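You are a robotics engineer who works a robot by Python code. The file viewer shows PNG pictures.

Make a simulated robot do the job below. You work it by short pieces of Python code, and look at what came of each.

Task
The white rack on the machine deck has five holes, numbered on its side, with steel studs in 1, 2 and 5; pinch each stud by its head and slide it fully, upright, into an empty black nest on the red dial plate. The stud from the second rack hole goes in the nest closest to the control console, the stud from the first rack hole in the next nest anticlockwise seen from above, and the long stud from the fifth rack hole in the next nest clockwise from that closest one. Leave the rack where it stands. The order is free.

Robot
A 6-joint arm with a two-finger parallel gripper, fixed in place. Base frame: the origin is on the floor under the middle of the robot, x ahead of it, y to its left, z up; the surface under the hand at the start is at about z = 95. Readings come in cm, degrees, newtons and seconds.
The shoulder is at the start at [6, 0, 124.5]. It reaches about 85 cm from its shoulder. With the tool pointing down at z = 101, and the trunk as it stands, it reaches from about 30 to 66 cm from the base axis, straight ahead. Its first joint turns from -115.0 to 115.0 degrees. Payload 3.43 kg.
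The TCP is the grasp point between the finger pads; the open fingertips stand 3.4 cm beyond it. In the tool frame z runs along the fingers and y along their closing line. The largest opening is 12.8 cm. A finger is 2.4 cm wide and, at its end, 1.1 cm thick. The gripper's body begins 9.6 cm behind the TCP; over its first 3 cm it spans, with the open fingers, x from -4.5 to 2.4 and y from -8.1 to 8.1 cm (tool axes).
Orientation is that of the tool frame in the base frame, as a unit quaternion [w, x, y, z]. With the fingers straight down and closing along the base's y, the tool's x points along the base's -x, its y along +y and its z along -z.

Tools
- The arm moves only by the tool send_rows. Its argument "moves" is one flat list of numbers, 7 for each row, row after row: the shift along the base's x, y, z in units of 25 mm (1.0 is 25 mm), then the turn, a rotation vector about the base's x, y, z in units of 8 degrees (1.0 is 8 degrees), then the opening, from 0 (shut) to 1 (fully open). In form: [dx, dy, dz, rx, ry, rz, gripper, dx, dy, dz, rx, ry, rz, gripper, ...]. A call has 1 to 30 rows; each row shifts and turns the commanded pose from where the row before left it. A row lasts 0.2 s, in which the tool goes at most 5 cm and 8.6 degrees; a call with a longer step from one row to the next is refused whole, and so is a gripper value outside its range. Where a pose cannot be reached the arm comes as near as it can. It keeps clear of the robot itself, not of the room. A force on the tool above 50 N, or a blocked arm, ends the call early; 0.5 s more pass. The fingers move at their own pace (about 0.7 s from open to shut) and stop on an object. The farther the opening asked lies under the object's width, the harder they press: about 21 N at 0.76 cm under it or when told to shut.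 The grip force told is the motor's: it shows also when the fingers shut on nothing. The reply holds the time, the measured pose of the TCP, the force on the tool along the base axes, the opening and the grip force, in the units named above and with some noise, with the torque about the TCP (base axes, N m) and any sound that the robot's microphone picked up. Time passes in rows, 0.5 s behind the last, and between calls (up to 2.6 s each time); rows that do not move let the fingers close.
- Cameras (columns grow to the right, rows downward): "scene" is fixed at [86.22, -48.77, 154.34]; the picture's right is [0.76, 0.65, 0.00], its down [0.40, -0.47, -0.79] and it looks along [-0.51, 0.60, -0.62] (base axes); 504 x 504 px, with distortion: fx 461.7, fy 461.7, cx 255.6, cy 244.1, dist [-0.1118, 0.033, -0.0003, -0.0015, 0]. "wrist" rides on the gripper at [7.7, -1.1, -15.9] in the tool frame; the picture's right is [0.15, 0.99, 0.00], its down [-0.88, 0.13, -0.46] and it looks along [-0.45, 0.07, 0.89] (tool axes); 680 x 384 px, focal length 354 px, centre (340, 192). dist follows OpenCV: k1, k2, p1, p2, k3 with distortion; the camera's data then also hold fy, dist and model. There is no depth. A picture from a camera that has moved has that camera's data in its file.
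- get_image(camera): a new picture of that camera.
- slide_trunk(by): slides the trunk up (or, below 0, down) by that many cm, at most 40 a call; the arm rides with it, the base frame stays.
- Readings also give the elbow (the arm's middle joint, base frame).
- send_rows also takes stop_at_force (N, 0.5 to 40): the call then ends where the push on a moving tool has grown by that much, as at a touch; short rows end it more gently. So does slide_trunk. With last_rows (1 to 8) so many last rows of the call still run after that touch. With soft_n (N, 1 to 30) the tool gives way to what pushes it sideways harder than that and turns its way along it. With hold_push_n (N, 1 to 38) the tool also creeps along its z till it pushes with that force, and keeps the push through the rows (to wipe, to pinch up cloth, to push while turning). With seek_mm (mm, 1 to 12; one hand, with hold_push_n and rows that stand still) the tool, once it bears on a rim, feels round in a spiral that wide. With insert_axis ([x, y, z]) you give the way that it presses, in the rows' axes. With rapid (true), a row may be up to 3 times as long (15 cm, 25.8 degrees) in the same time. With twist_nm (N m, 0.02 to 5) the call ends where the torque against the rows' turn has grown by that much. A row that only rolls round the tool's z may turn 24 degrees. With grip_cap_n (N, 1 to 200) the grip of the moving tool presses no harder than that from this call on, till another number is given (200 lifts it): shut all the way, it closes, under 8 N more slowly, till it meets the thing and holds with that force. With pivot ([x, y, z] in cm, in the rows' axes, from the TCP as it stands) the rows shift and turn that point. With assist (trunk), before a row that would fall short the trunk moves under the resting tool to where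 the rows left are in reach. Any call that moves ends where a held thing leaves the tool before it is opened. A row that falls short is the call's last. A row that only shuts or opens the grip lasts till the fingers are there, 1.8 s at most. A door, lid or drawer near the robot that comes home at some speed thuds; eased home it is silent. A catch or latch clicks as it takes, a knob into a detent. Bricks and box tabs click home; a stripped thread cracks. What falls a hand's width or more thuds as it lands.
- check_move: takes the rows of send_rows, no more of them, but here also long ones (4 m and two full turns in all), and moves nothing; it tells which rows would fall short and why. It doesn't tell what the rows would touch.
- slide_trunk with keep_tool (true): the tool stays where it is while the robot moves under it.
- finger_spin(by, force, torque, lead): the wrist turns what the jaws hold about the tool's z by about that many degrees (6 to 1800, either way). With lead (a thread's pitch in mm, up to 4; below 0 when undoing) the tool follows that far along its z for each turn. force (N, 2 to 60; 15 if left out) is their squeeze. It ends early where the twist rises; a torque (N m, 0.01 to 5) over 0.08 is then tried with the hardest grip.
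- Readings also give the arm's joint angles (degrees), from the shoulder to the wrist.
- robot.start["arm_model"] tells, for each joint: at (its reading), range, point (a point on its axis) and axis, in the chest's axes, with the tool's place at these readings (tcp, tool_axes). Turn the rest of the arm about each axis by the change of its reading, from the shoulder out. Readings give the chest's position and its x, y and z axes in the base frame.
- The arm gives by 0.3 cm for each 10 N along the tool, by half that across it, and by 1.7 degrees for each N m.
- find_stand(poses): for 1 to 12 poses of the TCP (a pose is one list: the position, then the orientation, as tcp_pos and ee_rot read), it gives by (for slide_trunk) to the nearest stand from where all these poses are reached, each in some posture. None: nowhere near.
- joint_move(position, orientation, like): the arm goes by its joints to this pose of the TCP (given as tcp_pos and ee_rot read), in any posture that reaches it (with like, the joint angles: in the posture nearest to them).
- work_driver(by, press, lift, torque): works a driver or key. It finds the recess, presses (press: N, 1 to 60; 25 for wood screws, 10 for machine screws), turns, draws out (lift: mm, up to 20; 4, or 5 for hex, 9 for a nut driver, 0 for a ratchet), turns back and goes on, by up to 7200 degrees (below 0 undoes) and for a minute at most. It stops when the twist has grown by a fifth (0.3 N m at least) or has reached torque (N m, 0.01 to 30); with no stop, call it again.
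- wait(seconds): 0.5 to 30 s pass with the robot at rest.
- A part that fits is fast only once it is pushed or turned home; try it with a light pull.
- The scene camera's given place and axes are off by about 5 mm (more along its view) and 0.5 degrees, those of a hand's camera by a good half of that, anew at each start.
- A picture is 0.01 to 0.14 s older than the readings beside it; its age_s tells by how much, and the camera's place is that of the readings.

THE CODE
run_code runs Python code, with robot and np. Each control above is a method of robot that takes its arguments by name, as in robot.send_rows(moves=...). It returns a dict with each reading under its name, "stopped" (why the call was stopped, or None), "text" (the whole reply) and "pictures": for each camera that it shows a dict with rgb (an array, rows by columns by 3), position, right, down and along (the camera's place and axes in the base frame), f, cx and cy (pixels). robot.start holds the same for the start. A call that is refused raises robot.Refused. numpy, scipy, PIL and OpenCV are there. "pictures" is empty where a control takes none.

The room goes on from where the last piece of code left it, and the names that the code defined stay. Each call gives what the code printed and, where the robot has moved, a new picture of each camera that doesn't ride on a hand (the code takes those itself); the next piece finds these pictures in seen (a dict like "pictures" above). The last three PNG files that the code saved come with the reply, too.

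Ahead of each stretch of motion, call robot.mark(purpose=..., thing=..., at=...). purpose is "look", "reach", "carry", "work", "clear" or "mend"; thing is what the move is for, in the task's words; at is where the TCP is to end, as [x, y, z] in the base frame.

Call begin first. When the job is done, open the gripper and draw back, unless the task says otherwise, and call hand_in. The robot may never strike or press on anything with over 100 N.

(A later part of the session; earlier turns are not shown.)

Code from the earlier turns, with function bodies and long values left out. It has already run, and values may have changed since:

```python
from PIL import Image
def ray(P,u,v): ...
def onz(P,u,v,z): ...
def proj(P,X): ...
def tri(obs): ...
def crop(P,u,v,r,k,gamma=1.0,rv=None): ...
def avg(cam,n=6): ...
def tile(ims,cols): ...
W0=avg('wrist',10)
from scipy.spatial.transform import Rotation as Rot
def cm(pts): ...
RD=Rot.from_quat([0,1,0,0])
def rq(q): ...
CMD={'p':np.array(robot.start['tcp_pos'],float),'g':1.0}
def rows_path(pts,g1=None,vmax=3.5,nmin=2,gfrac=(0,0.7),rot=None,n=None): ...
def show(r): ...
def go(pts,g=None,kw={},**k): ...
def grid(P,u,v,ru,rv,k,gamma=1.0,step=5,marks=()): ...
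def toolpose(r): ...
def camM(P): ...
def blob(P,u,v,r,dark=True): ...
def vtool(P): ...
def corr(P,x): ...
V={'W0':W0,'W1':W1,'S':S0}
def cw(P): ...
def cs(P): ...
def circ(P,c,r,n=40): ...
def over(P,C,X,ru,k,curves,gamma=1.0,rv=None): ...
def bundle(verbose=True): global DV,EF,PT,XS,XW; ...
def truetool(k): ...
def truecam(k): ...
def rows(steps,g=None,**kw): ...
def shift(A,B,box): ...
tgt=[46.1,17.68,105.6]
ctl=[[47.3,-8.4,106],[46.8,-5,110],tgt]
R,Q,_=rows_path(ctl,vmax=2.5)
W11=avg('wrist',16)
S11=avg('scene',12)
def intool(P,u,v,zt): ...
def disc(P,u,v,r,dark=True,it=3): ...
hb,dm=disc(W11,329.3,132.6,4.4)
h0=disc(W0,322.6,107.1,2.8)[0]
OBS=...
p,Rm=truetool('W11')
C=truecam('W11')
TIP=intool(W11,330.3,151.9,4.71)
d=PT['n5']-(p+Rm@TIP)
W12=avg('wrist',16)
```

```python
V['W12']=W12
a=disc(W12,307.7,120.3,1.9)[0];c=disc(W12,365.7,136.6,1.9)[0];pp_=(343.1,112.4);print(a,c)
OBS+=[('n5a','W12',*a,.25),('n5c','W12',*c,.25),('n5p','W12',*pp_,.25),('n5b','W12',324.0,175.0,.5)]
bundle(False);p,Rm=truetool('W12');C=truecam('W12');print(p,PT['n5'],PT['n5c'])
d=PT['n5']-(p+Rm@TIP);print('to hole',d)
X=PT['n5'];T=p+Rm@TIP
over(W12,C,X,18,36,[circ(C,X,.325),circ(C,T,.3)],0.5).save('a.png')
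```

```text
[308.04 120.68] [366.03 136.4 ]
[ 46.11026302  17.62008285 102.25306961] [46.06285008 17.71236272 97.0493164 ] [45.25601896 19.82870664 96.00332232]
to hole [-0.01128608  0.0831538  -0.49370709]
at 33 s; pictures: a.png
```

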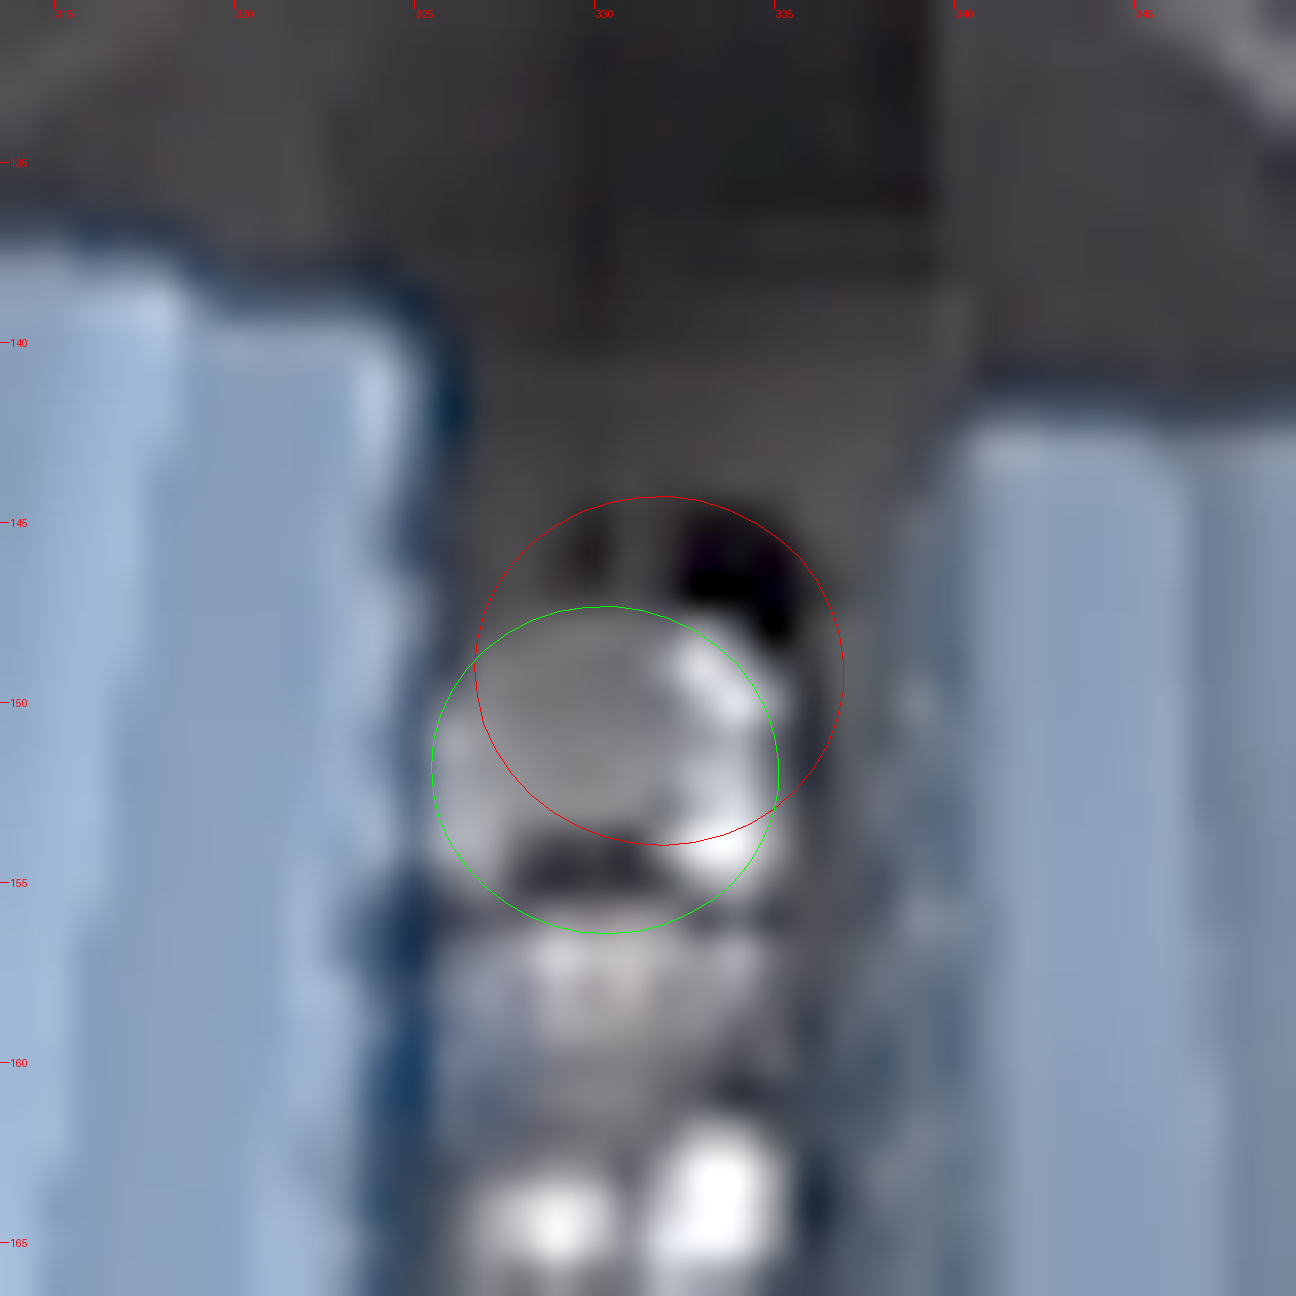

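```python
CMD['p']=p.copy()
robot.mark(purpose='carry',thing='stud from the second rack hole',at=[46.1,17.7,100.8])
r=rows([(-0.01,0.08,-0.1)]+[(0,0,-.1)]*17,stop_at_force=3)
W13=avg('wrist',16);S13=avg('scene',12);print(vtool(W13)[0],Rot.from_matrix(vtool(W13)[1]@RD.as_matrix().T).as_rotvec(degrees=True))
grid(W13,331,146,50,45,13,0.6).save('a.png')
grid(S13,309,226,20,20,24,0.7).save('b.png')
```

```text
{'stopped': "stopped in row 15: the force on the tool changed by as much as was asked; the commanded pose now lies on the row's line, as far along as the tool got", 'clock': 36.9, 'tcp_pos': [46.09, 17.91, 100.85], 'ee_rot': [0.0, 0.001, 1.0, 0.001], 'contact_force': [-0.6, 1.0, 0.8], 'ft_torque': [0.03, -0.04, -0.01], 'width': 0.77, 'grip_force': 20.7, 'joint angles': [-24.0, 37.5, 0.0, 100.0, 0.1, 42.5, 24.0], 'chest position': [0.05, 0.05, 124.53]}
clock: 36.9
tcp_pos: [46.09, 17.91, 100.85]
ee_rot: [0.0, 0.001, 1.0, 0.001]
contact_force: [-0.6, 1.0, 0.8]
ft_torque: [0.03, -0.04, -0.01]
width: 0.77
grip_force: 20.7
joint angles: [-24.0, 37.5, 0.0, 100.0, 0.1, 42.5, 24.0]
elbow: [24.99, 8.46, 145.83]
joints allow a turn about the tool's z of: [140.0, -190.0]
trunk travel left (down, up): [-92.5, 6.5]
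chest position: [0.05, 0.05, 124.53]
chest axes: [[1.0, 0.0, 0.0], [0.0, 1.0, 0.0], [0.0, 0.0, 1.0]]
stopped in row 15: the force on the tool changed by as much as was asked; the commanded pose now lies on the row's line, as far along as the tool got
[ 46.23792423  17.69109288 100.9478073 ] [ 0.03101418 -0.12777685 -0.12996427]
at 37 s; pictures: scene, a.png, b.png
```

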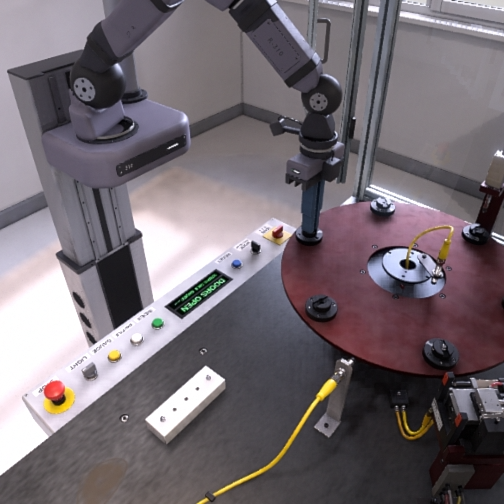

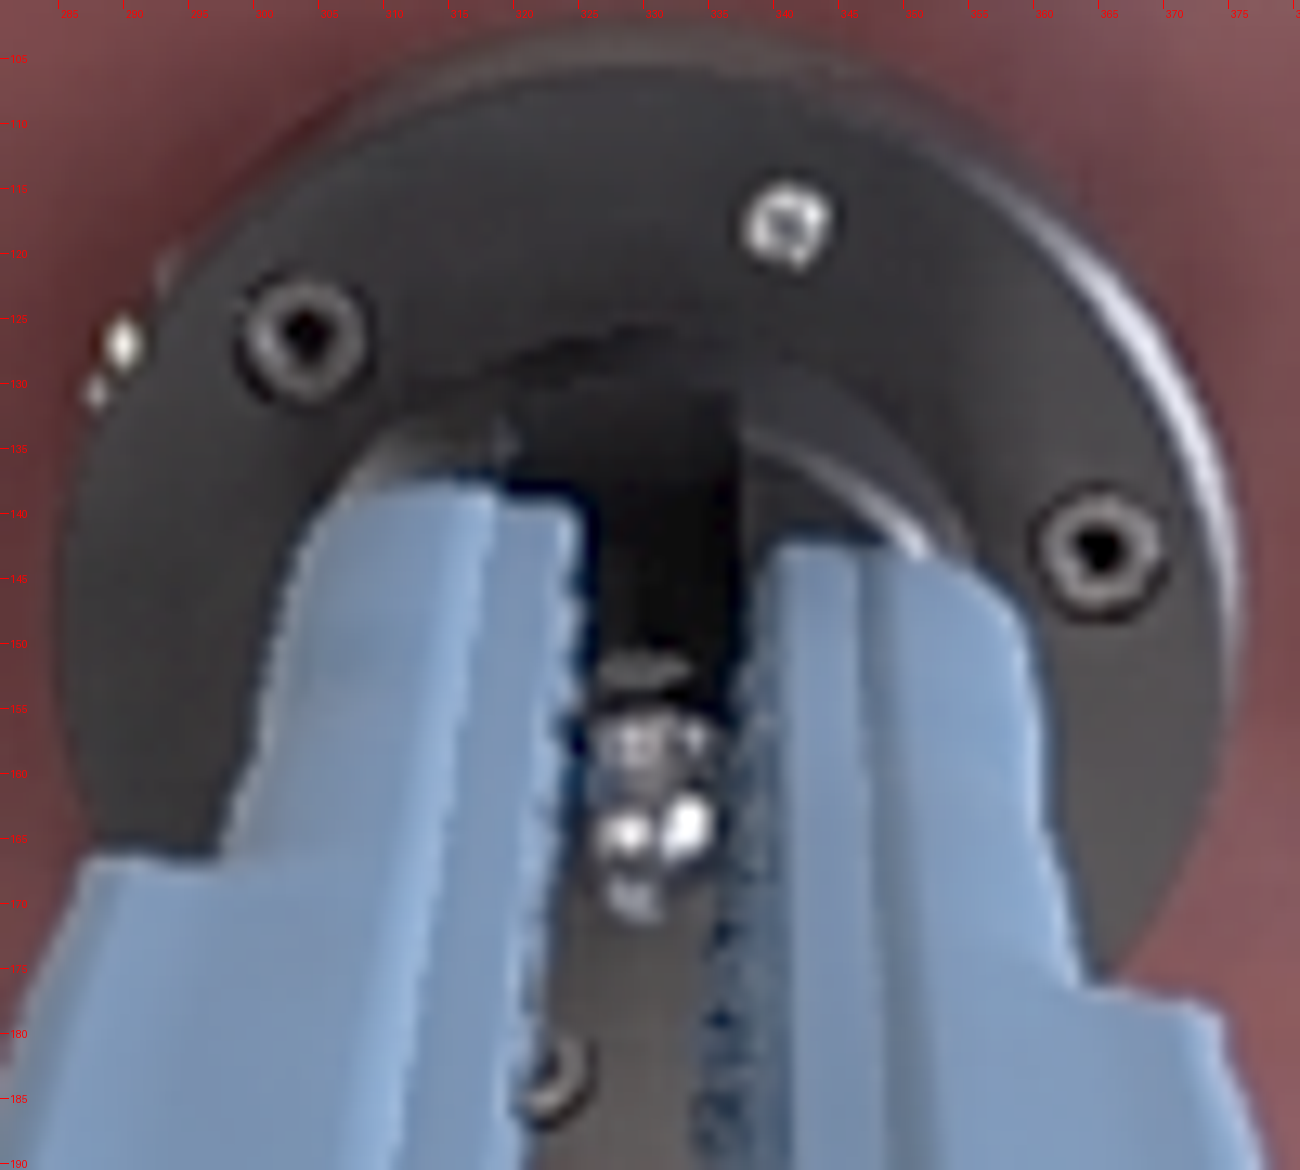

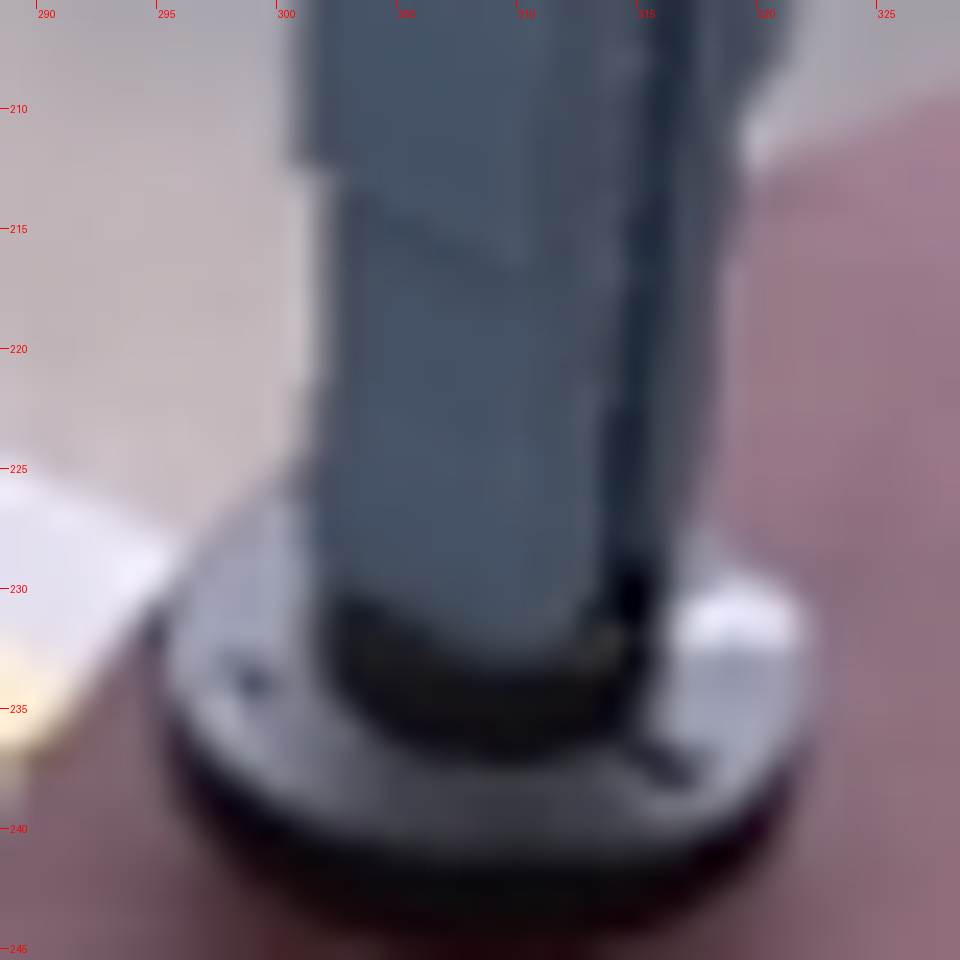

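```python
V['W13']=W13
a=disc(W13,304.2,126.3,1.9)[0];c=disc(W13,365.2,142.7,1.9)[0]
OBS+=[('n5a','W13',*a,.25),('n5c','W13',*c,.25),('n5p','W13',341.1,117.8,.25)]
bundle(False);p,Rm=truetool('W13');print(p,PT['n5'],PT['n5']-(p+Rm@TIP))
CMD['p']=p.copy()
robot.mark(purpose='clear',thing='stud from the second rack hole',at=[46.1,17.7,104])
r=rows([(0,0,0,0.145)])
W14=avg('wrist',16);C=truecam('W13');X=PT['n5']
over(W14,C,X,36,20,[circ(C,X,.46),circ(C,X+[0,0,.7],.46)],0.6,26).save('a.png')
```

```text
[ 46.14659604  17.72613206 100.93097017] [46.08857428 17.70307422 97.06340056] [-0.02195059 -0.0459581   0.84243011]
{'stopped': None, 'clock': 37.5, 'tcp_pos': [46.09, 17.91, 100.85], 'ee_rot': [0.0, 0.001, 1.0, 0.001], 'contact_force': [-0.2, 0.4, 0.3], 'ft_torque': [0.0, 0.01, 0.03], 'width': 1.86, 'grip_force': 0.0, 'joint angles': [-24.0, 37.5, 0.0, 100.0, 0.1, 42.5, 24.0], 'chest position': [0.05, 0.05, 124.53]}
at 37 s; pictures: scene, a.png
```

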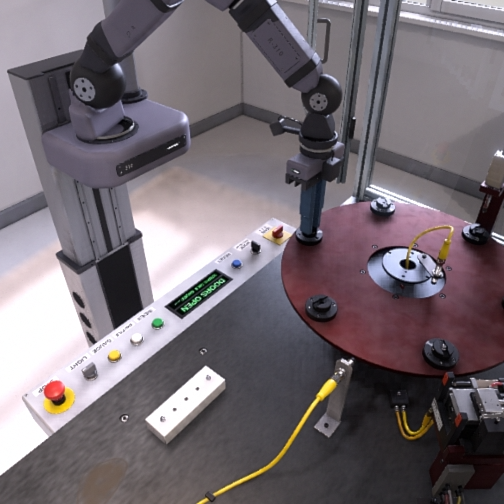

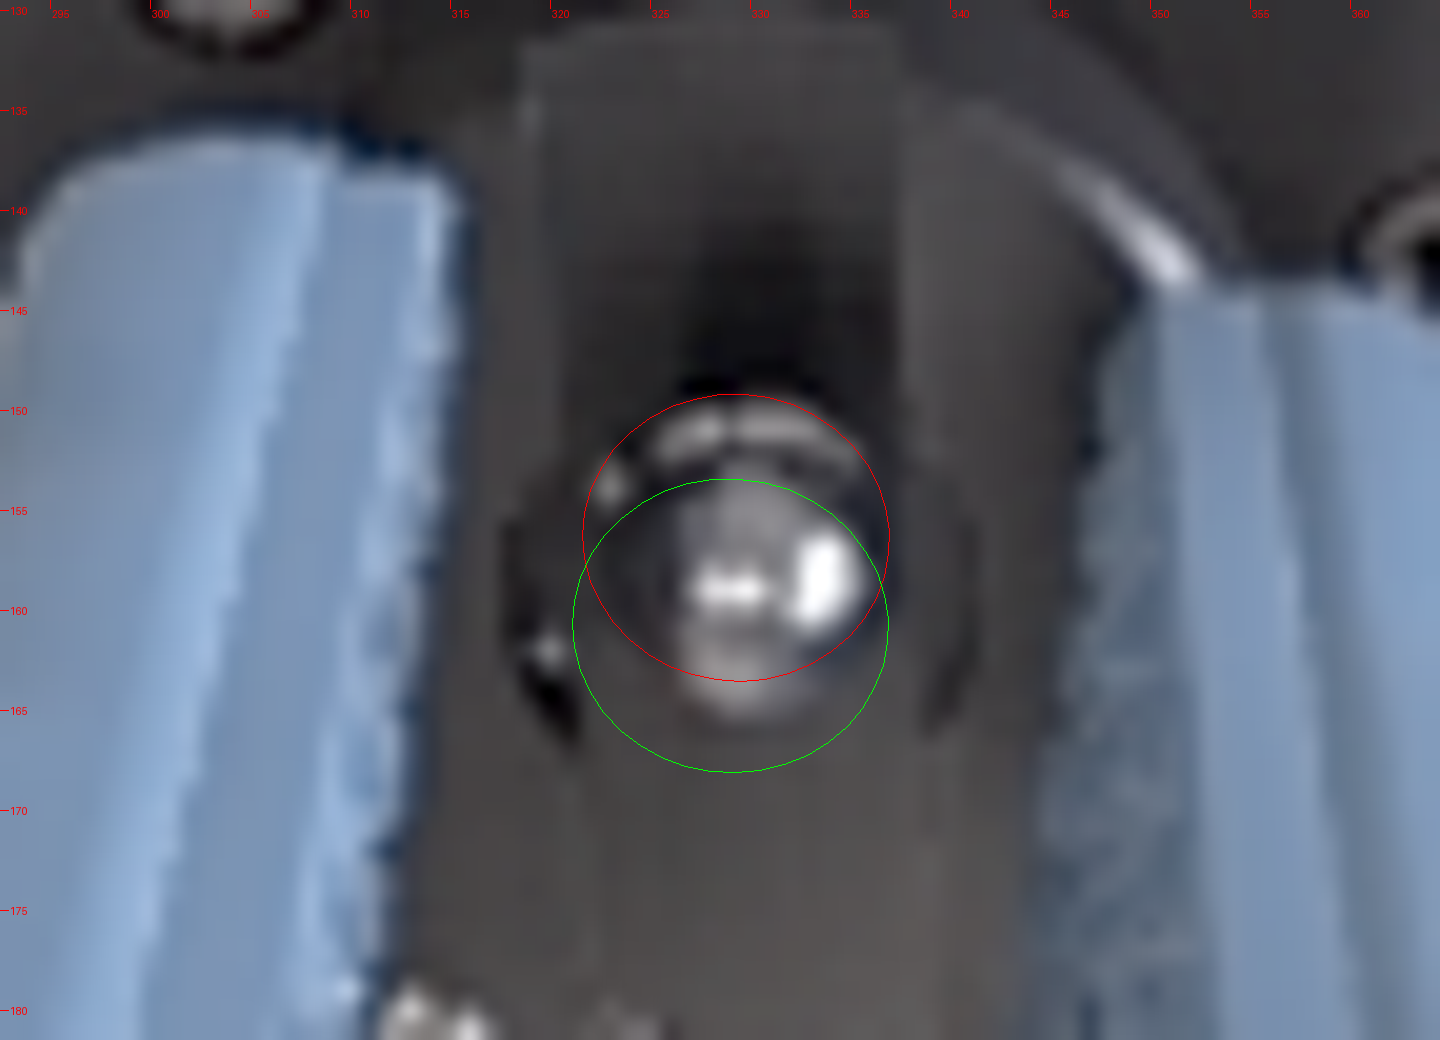

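```python
dy=(PT['h2']-PT['h4'])/2;dy[2]=0;SP={1:PT['h2']+dy,5:PT['h4']-dy};print(SP)
tgt=[SP[1][0],SP[1][1]-0.03,87.7];ctl=[[46.15,17.7,109],[46.5,8,108],[47.9,-15.5,112],[47.9,-15.55,96],tgt]
R,Q,_=rows_path(ctl);print(Q.round(1),robot.check_move(moves=R)['text'])
robot.mark(purpose='reach',thing='stud in the first rack hole',at=[47.95,-15.55,86.3])
r=go(ctl)
W15=avg('wrist',12);S15=avg('scene',16);V['W15']=W15
def rackfit(k,names=('h2','h3','h4'),r=5.4):
    P=V[k];C=cw(P)
    for n in names:
        u,v=proj(C,PT[n]);b,dm=disc(P,u,v,r,it=5);print(n,round(u,1),round(v,1),b,dm);OBS.append((n,k,b[0],b[1],.25))
    bundle(False);p,Rm=truetool(k);print(p,Rot.from_matrix(Rm@RD.as_matrix().T).as_rotvec(degrees=True));return p,Rm
p,Rm=rackfit('W15',('h3','h4'))
C=truecam('W15');X=PT['h2']+(PT['h2']-PT['h4'])/2;print(X)
over(W15,C,X,55,13,[circ(C,X,.46),circ(C,X+[0,0,.5],.4),circ(C,PT['h2'],.325)],1.2,35).save('a.png')
tile([grid(S15,309,230,16,16,20,0.7),grid(S15,443,349,16,16,20,0.7)],2).save('b.png')
```

```text
{1: array([ 47.95670726, -15.5419245 ,  82.92959244]), 5: array([ 47.98518636, -26.70110345,  82.92477712])}
[[ 46.1  17.7 100.9]
 [ 46.1  17.7 101.3]
 [ 46.2  17.6 102.2]
 [ 46.2  17.1 103.5]
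 [ 46.2  15.9 105. ]
 [ 46.3  13.9 106.2]
 [ 46.4  11.3 107. ]
 [ 46.6   8.4 107.4]
 [ 46.8   5.2 107.5]
 [ 46.9   1.8 107.3]
 [ 47.1  -1.6 106.8]
 [ 47.3  -4.9 105.8]
 [ 47.5  -8.  104.3]
 [ 47.6 -10.7 102.2]
 [ 47.8 -12.7  99.8]
 [ 47.8 -14.1  97.2]
 [ 47.9 -15.   94.6]
 [ 47.9 -15.4  92.3]
 [ 47.9 -15.5  90.4]
 [ 47.9 -15.6  88.9]
 [ 48.  -15.6  88. ]
 [ 48.  -15.6  87.7]] every row is in reach
{'stopped': None, 'clock': 42.0, 'tcp_pos': [48.02, -15.47, 87.59], 'ee_rot': [0.0, 0.001, 1.0, 0.001], 'contact_force': [0.1, -0.8, -0.2], 'ft_torque': [0.0, 0.01, 0.02], 'width': 1.87, 'grip_force': 0.0, 'joint angles': [20.3, 57.6, 0.0, 93.3, 0.1, 29.1, -20.3], 'chest position': [0.05, 0.05, 124.53]}
h3 239.1 138.8 [239.83 140.02] 10.61
h4 192.1 132.5 [193.41 133.73] 10.48
[ 48.03465583 -15.57868967  87.55447044] [-0.02243291 -0.00944593 -0.20257597]
[ 47.96808739 -15.53576367  82.92895859]
at 42 s; pictures: scene, a.png, b.png
```

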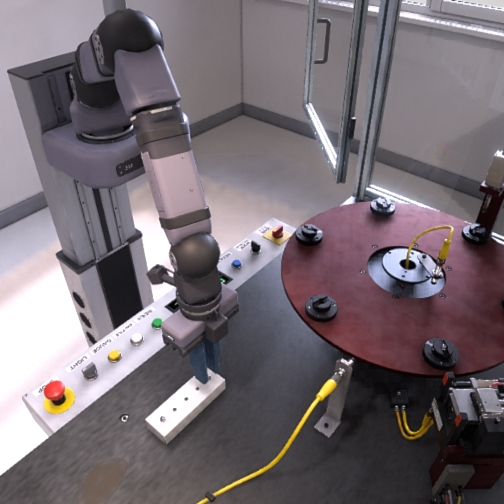

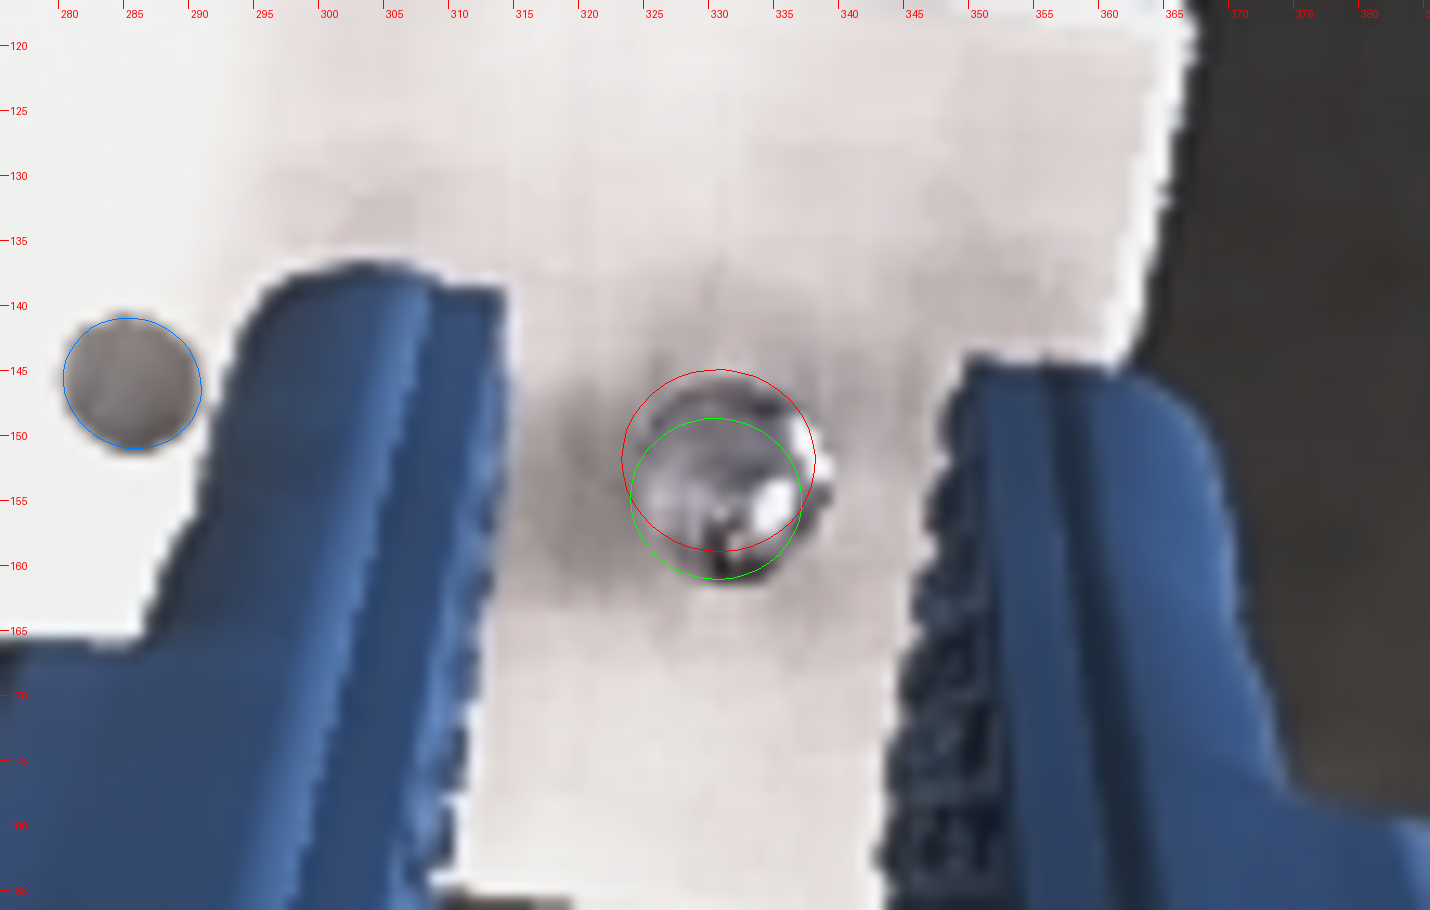

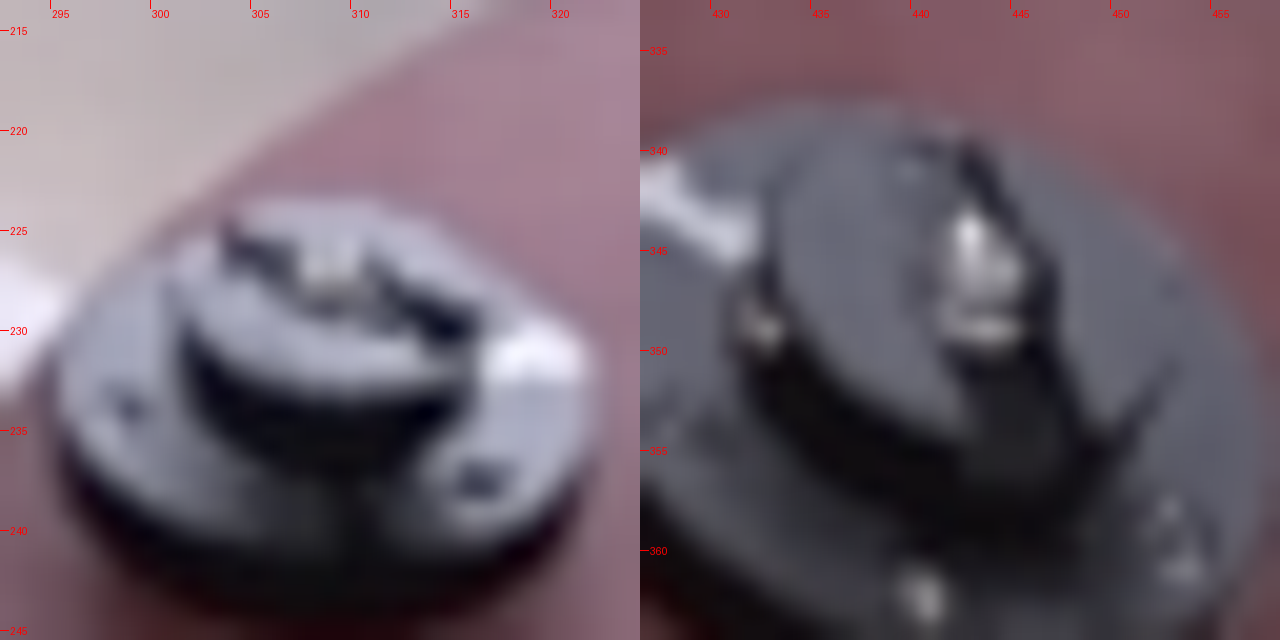

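```python
CMD['p']=p.copy()
r=rows([(-.02,.04,-.3),(-.02,.05,-.35),(0,0,-.25),(0,0,-.15)]+[(0,0,-.08)]*8,stop_at_force=2.5)
W16=avg('wrist',8);V['W16']=W16;p,Rm=rackfit('W16',('h3','h4'),5.7)
X=PT['h2']+(PT['h2']-PT['h4'])/2;off=X-(p+Rm@[0,0,3.3]);print('offset',off)
grid(W16,330,158,36,26,20,1.0).save('a.png')
if r['stopped'] and abs(off[1])<0.1 and abs(off[2])<0.15:
    r=rows([(0,0,0,0.0)])
    W17=avg('wrist',8);grid(W17,330,158,36,26,20,1.0).save('b.png')
```

```text
{'stopped': "stopped in row 12: the force on the tool changed by as much as was asked; the commanded pose now lies on the row's line, as far along as the tool got", 'clock': 44.8, 'tcp_pos': [47.94, -15.47, 86.18], 'ee_rot': [0.0, 0.001, 1.0, 0.0], 'contact_force': [-0.2, -0.3, 0.9], 'ft_torque': [-0.01, -0.01, 0.0], 'width': 1.87, 'grip_force': 0.1, 'joint angles': [20.3, 59.7, 0.0, 92.4, 0.1, 27.9, -20.3], 'chest position': [0.04, 0.05, 124.53]}
clock: 44.8
tcp_pos: [47.94, -15.47, 86.18]
ee_rot: [0.0, 0.001, 1.0, 0.0]
contact_force: [-0.2, -0.3, 0.9]
ft_torque: [-0.01, -0.01, 0.0]
width: 1.87
grip_force: 0.1
joint angles: [20.3, 59.7, 0.0, 92.4, 0.1, 27.9, -20.3]
elbow: [31.58, -9.67, 136.4]
joints allow a turn about the tool's z of: [190.0, -150.0]
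trunk travel left (down, up): [-92.5, 6.5]
chest position: [0.04, 0.05, 124.53]
chest axes: [[1.0, 0.0, 0.0001], [0.0, 1.0, 0.0], [-0.0001, 0.0, 1.0]]
stopped in row 12: the force on the tool changed by as much as was asked; the commanded pose now lies on the row's line, as far along as the tool got
h3 235.5 146.1 [233.61 148.86] 11.11
h4 186.0 139.6 [184.52 142.22] 11.1
[ 47.95121379 -15.56585756  86.28677806] [ 0.14381904  0.05327225 -0.09204561]
offset [ 0.04239011  0.01225009 -0.05504592]
{'stopped': None, 'clock': 45.5, 'tcp_pos': [47.94, -15.47, 86.17], 'ee_rot': [0.0, 0.001, 1.0, 0.001], 'contact_force': [-0.4, 0.0, 0.3], 'ft_torque': [0.01, -0.01, 0.03], 'width': 0.77, 'grip_force': 21.0, 'joint angles': [20.3, 59.7, 0.0, 92.4, 0.1, 27.9, -20.3], 'chest position': [0.05, 0.05, 124.53]}
at 45 s; pictures: scene, a.png, b.png
```

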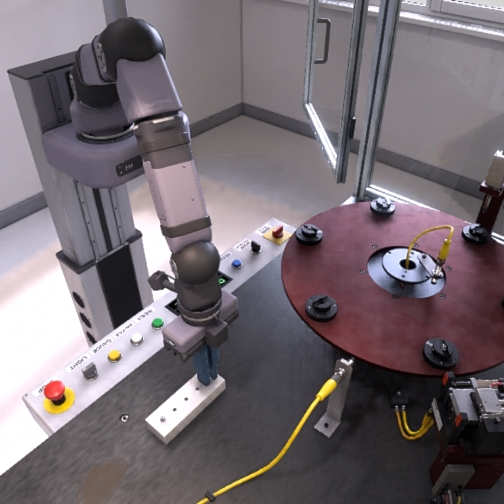

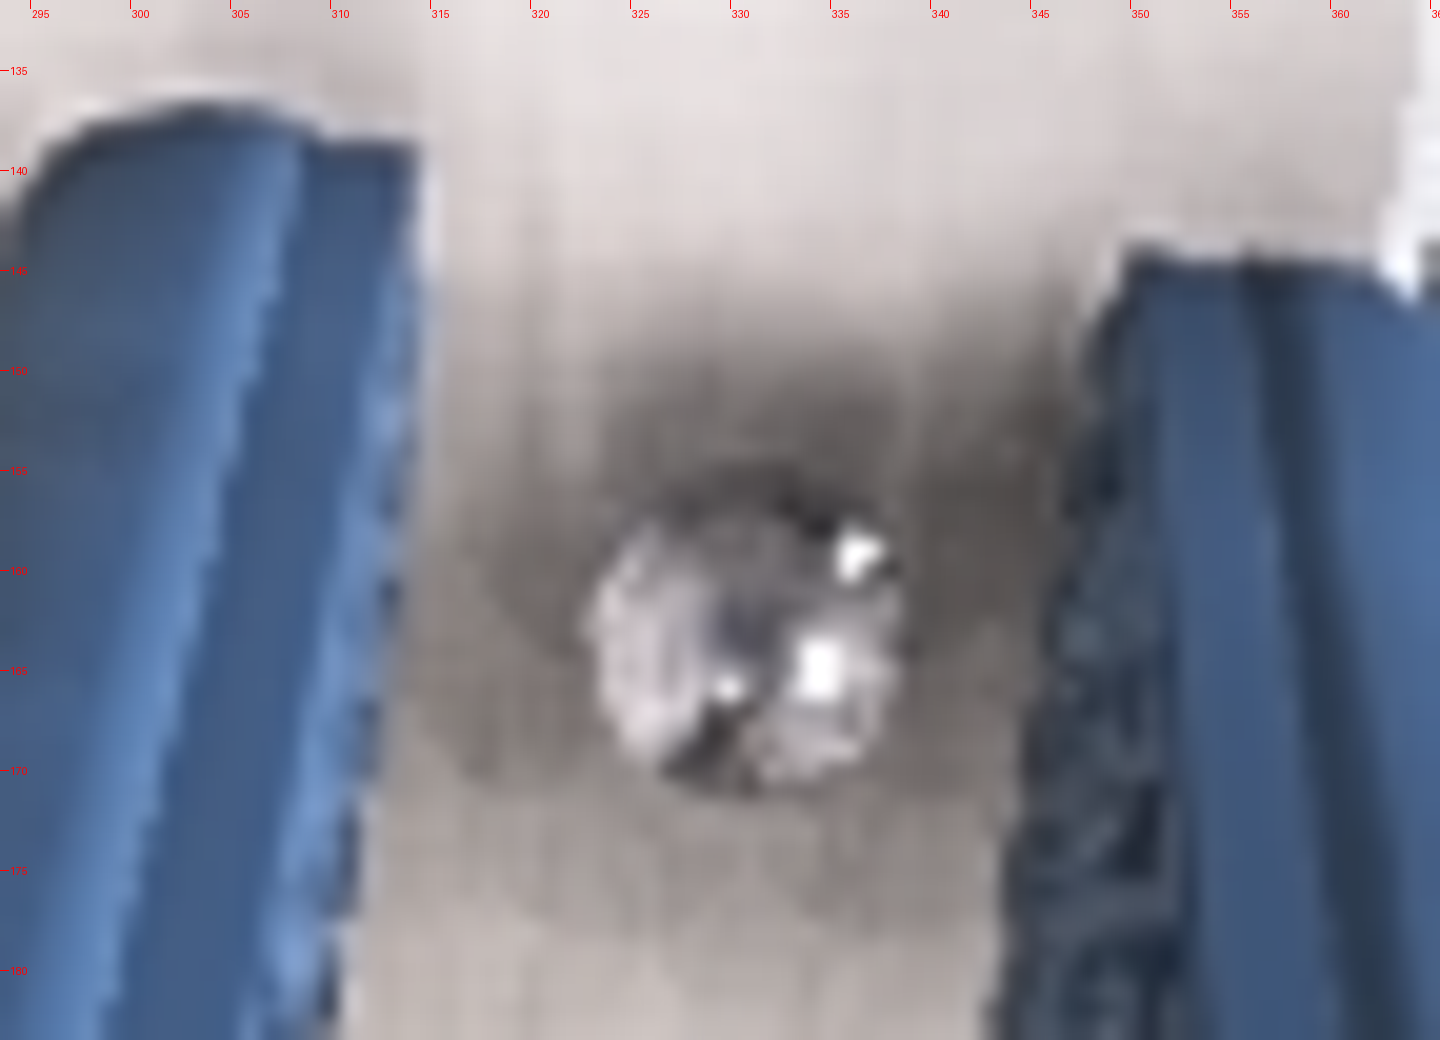

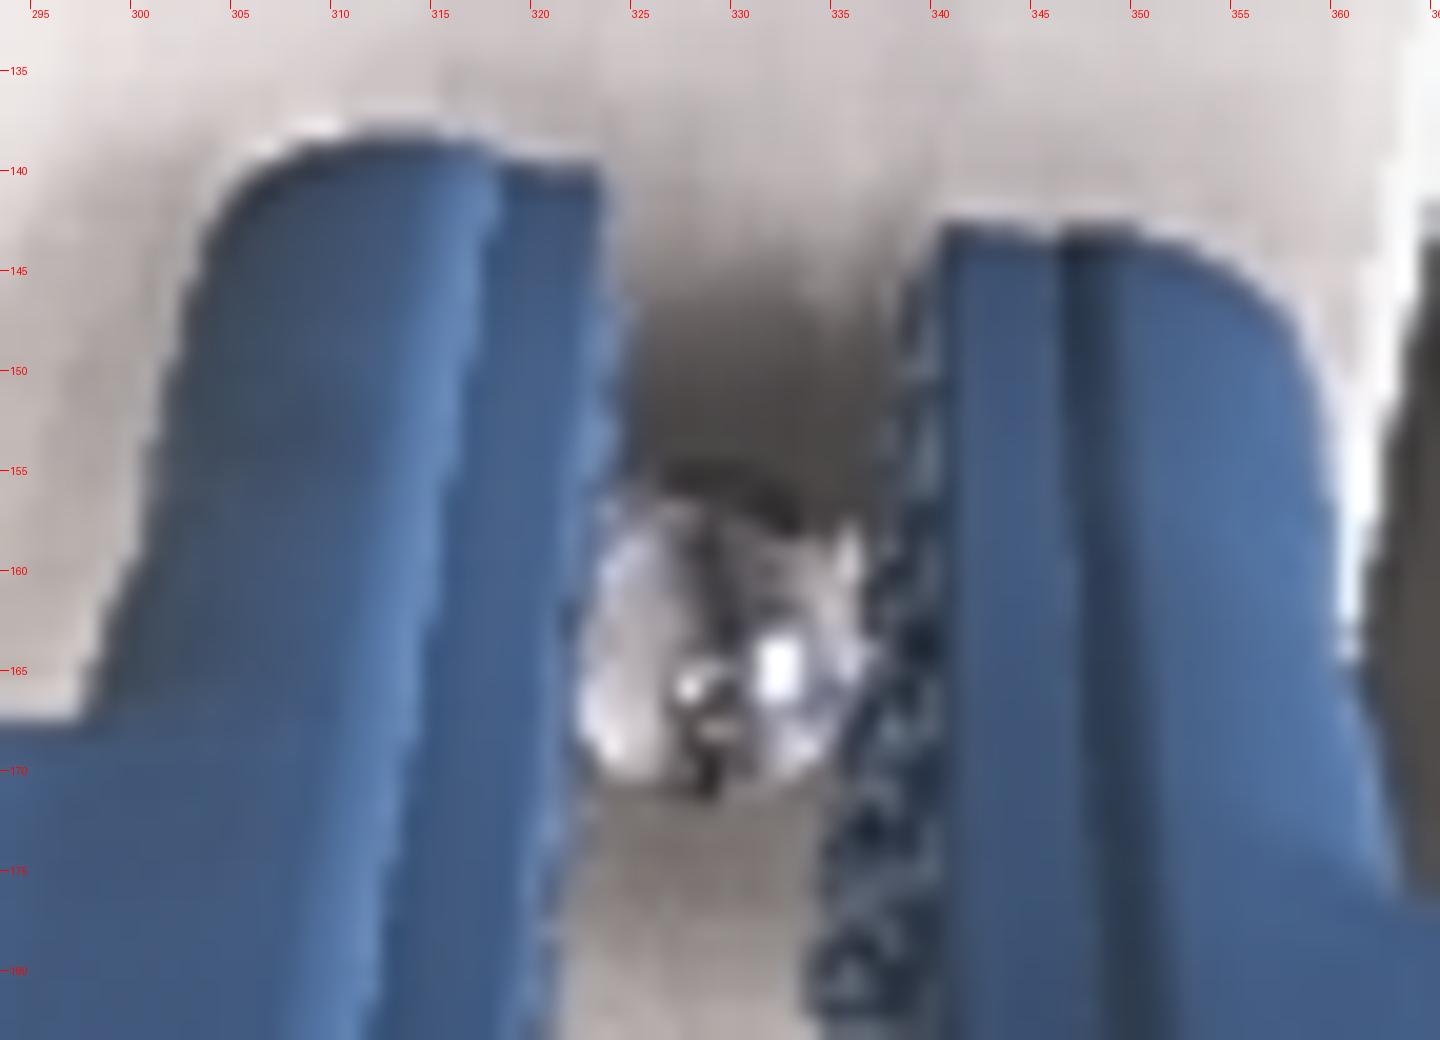

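```python
OBS=[o for o in OBS if o[1]!='W16'];V.pop('W16');bundle(False)
CMD['p']=p.copy()
robot.mark(purpose='carry',thing='stud from the first rack hole',at=[59.69,1.71,100.9])
r=rows([(0,0,d) for d in(.1,.2,.35,.5,.65,.7,.6,.4,.2)])
W18=avg('wrist',12);grid(W18,330,152,36,26,20,1.0).save('a.png')
print(shift(W17,W18,(322,160,338,173)))
```

```text
{'stopped': None, 'clock': 47.5, 'tcp_pos': [47.82, -15.42, 89.77], 'ee_rot': [0.0, 0.001, 1.0, 0.001], 'contact_force': [0.0, 1.0, -1.0], 'ft_torque': [0.01, 0.02, 0.01], 'width': 0.77, 'grip_force': 21.0, 'joint angles': [20.2, 53.8, 0.0, 95.4, 0.1, 30.8, -20.3], 'chest position': [0.04, 0.05, 124.53]}
Traceback (most recent call last):
  File "code32", line 7, in <module>
    print(shift(W17,W18,(322,160,338,173)))
          ~~~~~^^^^^^^^^^^^^^^^^^^^^^^^^^^
  File "code23", line 7, in shift
    M=np.eye(2,3,dtype=np.float32);cc,M=cv2.findTransformECC(a,b,M,cv2.MOTION_TRANSLATION,(3,100,1e-5),None,3);return M[:,2].round(2),round(cc,3)
                                        ~~~~~~~~~~~~~~~~~~~~^^^^^^^^^^^^^^^^^^^^^^^^^^^^^^^^^^^^^^^^^^^^^^^^^^
cv2.error: OpenCV(4.12.0) /io/opencv/modules/video/src/ecc.cpp:589: error: (-7:Iterations do not converge) The algorithm stopped before its convergence. The correlation is going to be minimized. Images may be uncorrelated or non-overlapped in function 'findTransformECC'
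at 48 s; pictures: scene, a.png
```

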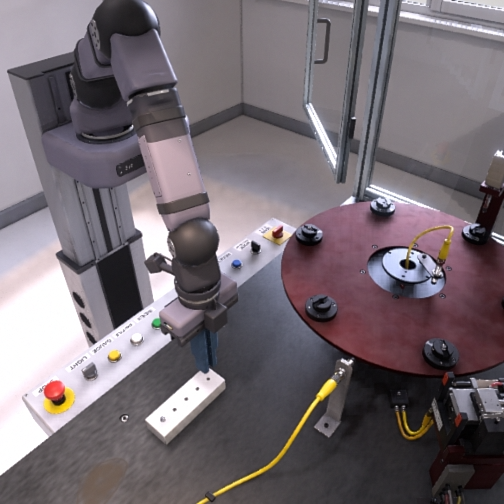

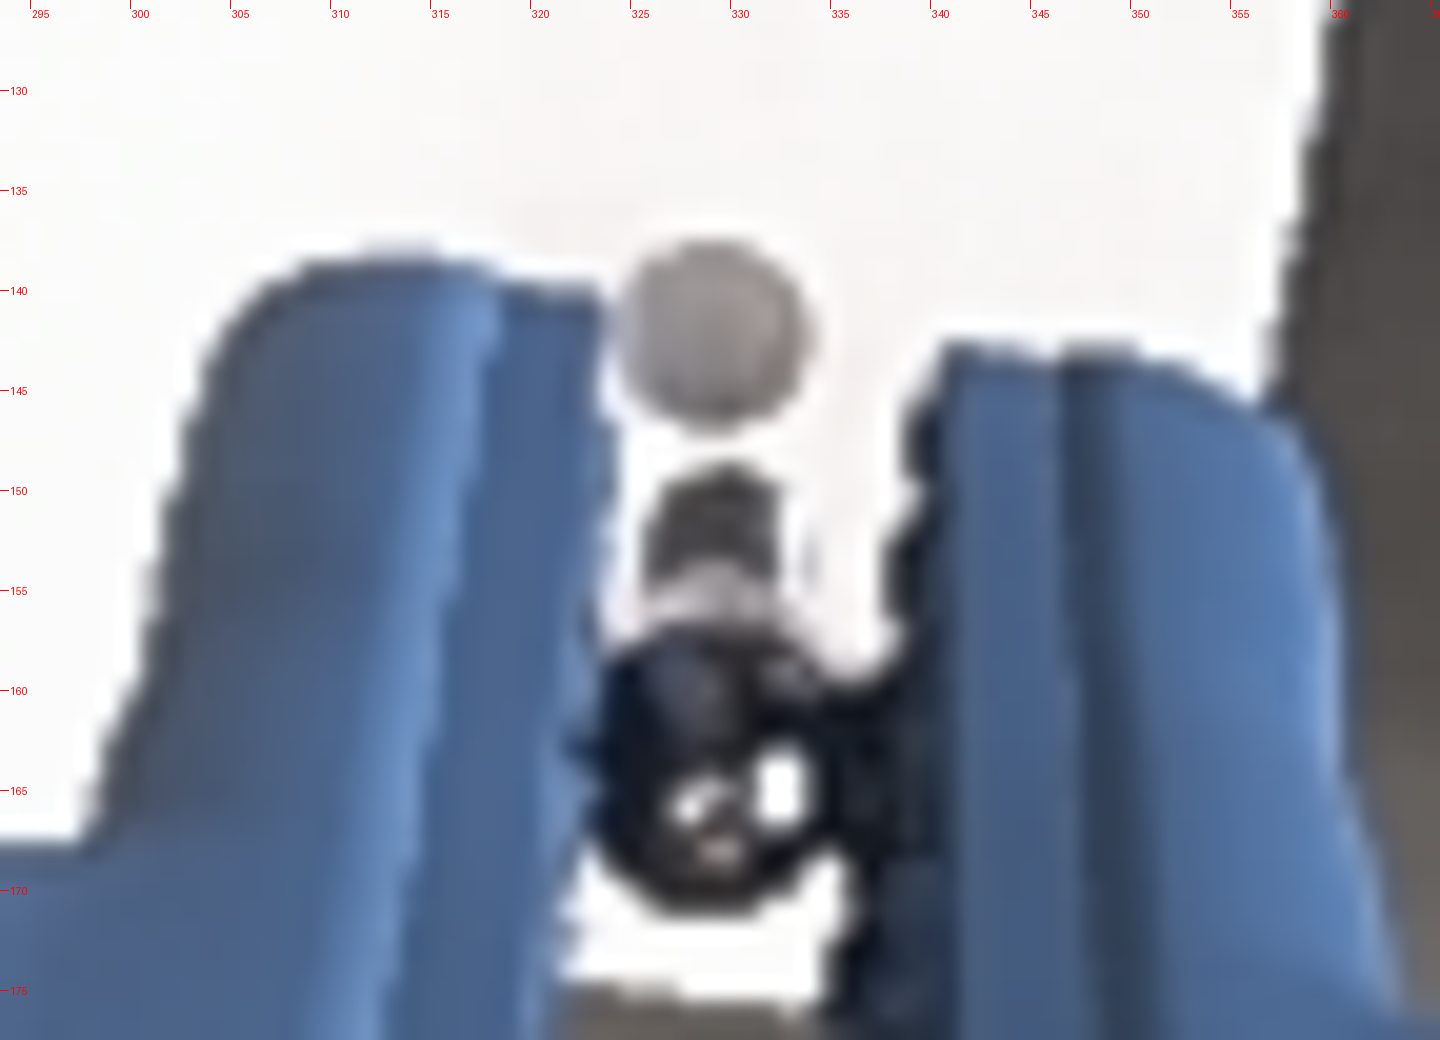

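```python
tgt=[59.69,1.71,105.6];ctl=[[47.95,-15.55,108],[52,-10,110],tgt]
R,Q,_=rows_path(ctl,vmax=2.5);print(Q.round(1)[::2],robot.check_move(moves=R)['text'])
r=go(ctl,vmax=2.5)
W19=avg('wrist',16);print(vtool(W19)[0],Rot.from_matrix(vtool(W19)[1]@RD.as_matrix().T).as_rotvec(degrees=True))
Image.fromarray(W19['rgb']).resize((1360,768),Image.LANCZOS).save('w.png')
grid(W19,331,136,50,45,13,0.6).save('a.png')
```

```text
[[ 48.  -15.6  90. ]
 [ 48.  -15.6  90.8]
 [ 48.  -15.5  93.2]
 [ 48.2 -15.2  96.7]
 [ 48.7 -14.4 100.9]
 [ 50.1 -12.6 104.9]
 [ 52.4  -9.2 107.3]
 [ 55.   -5.4 107.5]
 [ 57.1  -2.2 106.9]
 [ 58.7   0.2 106.1]
 [ 59.6   1.5 105.7]] every row is in reach
{'stopped': None, 'clock': 52.0, 'tcp_pos': [59.61, 1.91, 105.45], 'ee_rot': [0.0, 0.001, 1.0, 0.0], 'contact_force': [-0.4, 0.8, 0.0], 'ft_torque': [-0.01, 0.03, -0.01], 'width': 0.77, 'grip_force': 20.6, 'joint angles': [-2.0, 49.8, 0.0, 66.8, 0.0, 63.4, 2.1], 'chest position': [0.05, 0.06, 124.53]}
[ 59.61189933   1.78974992 105.61575076] [ 0.02915927 -0.03859652 -0.06201404]
at 52 s; pictures: scene, w.png, a.png
```

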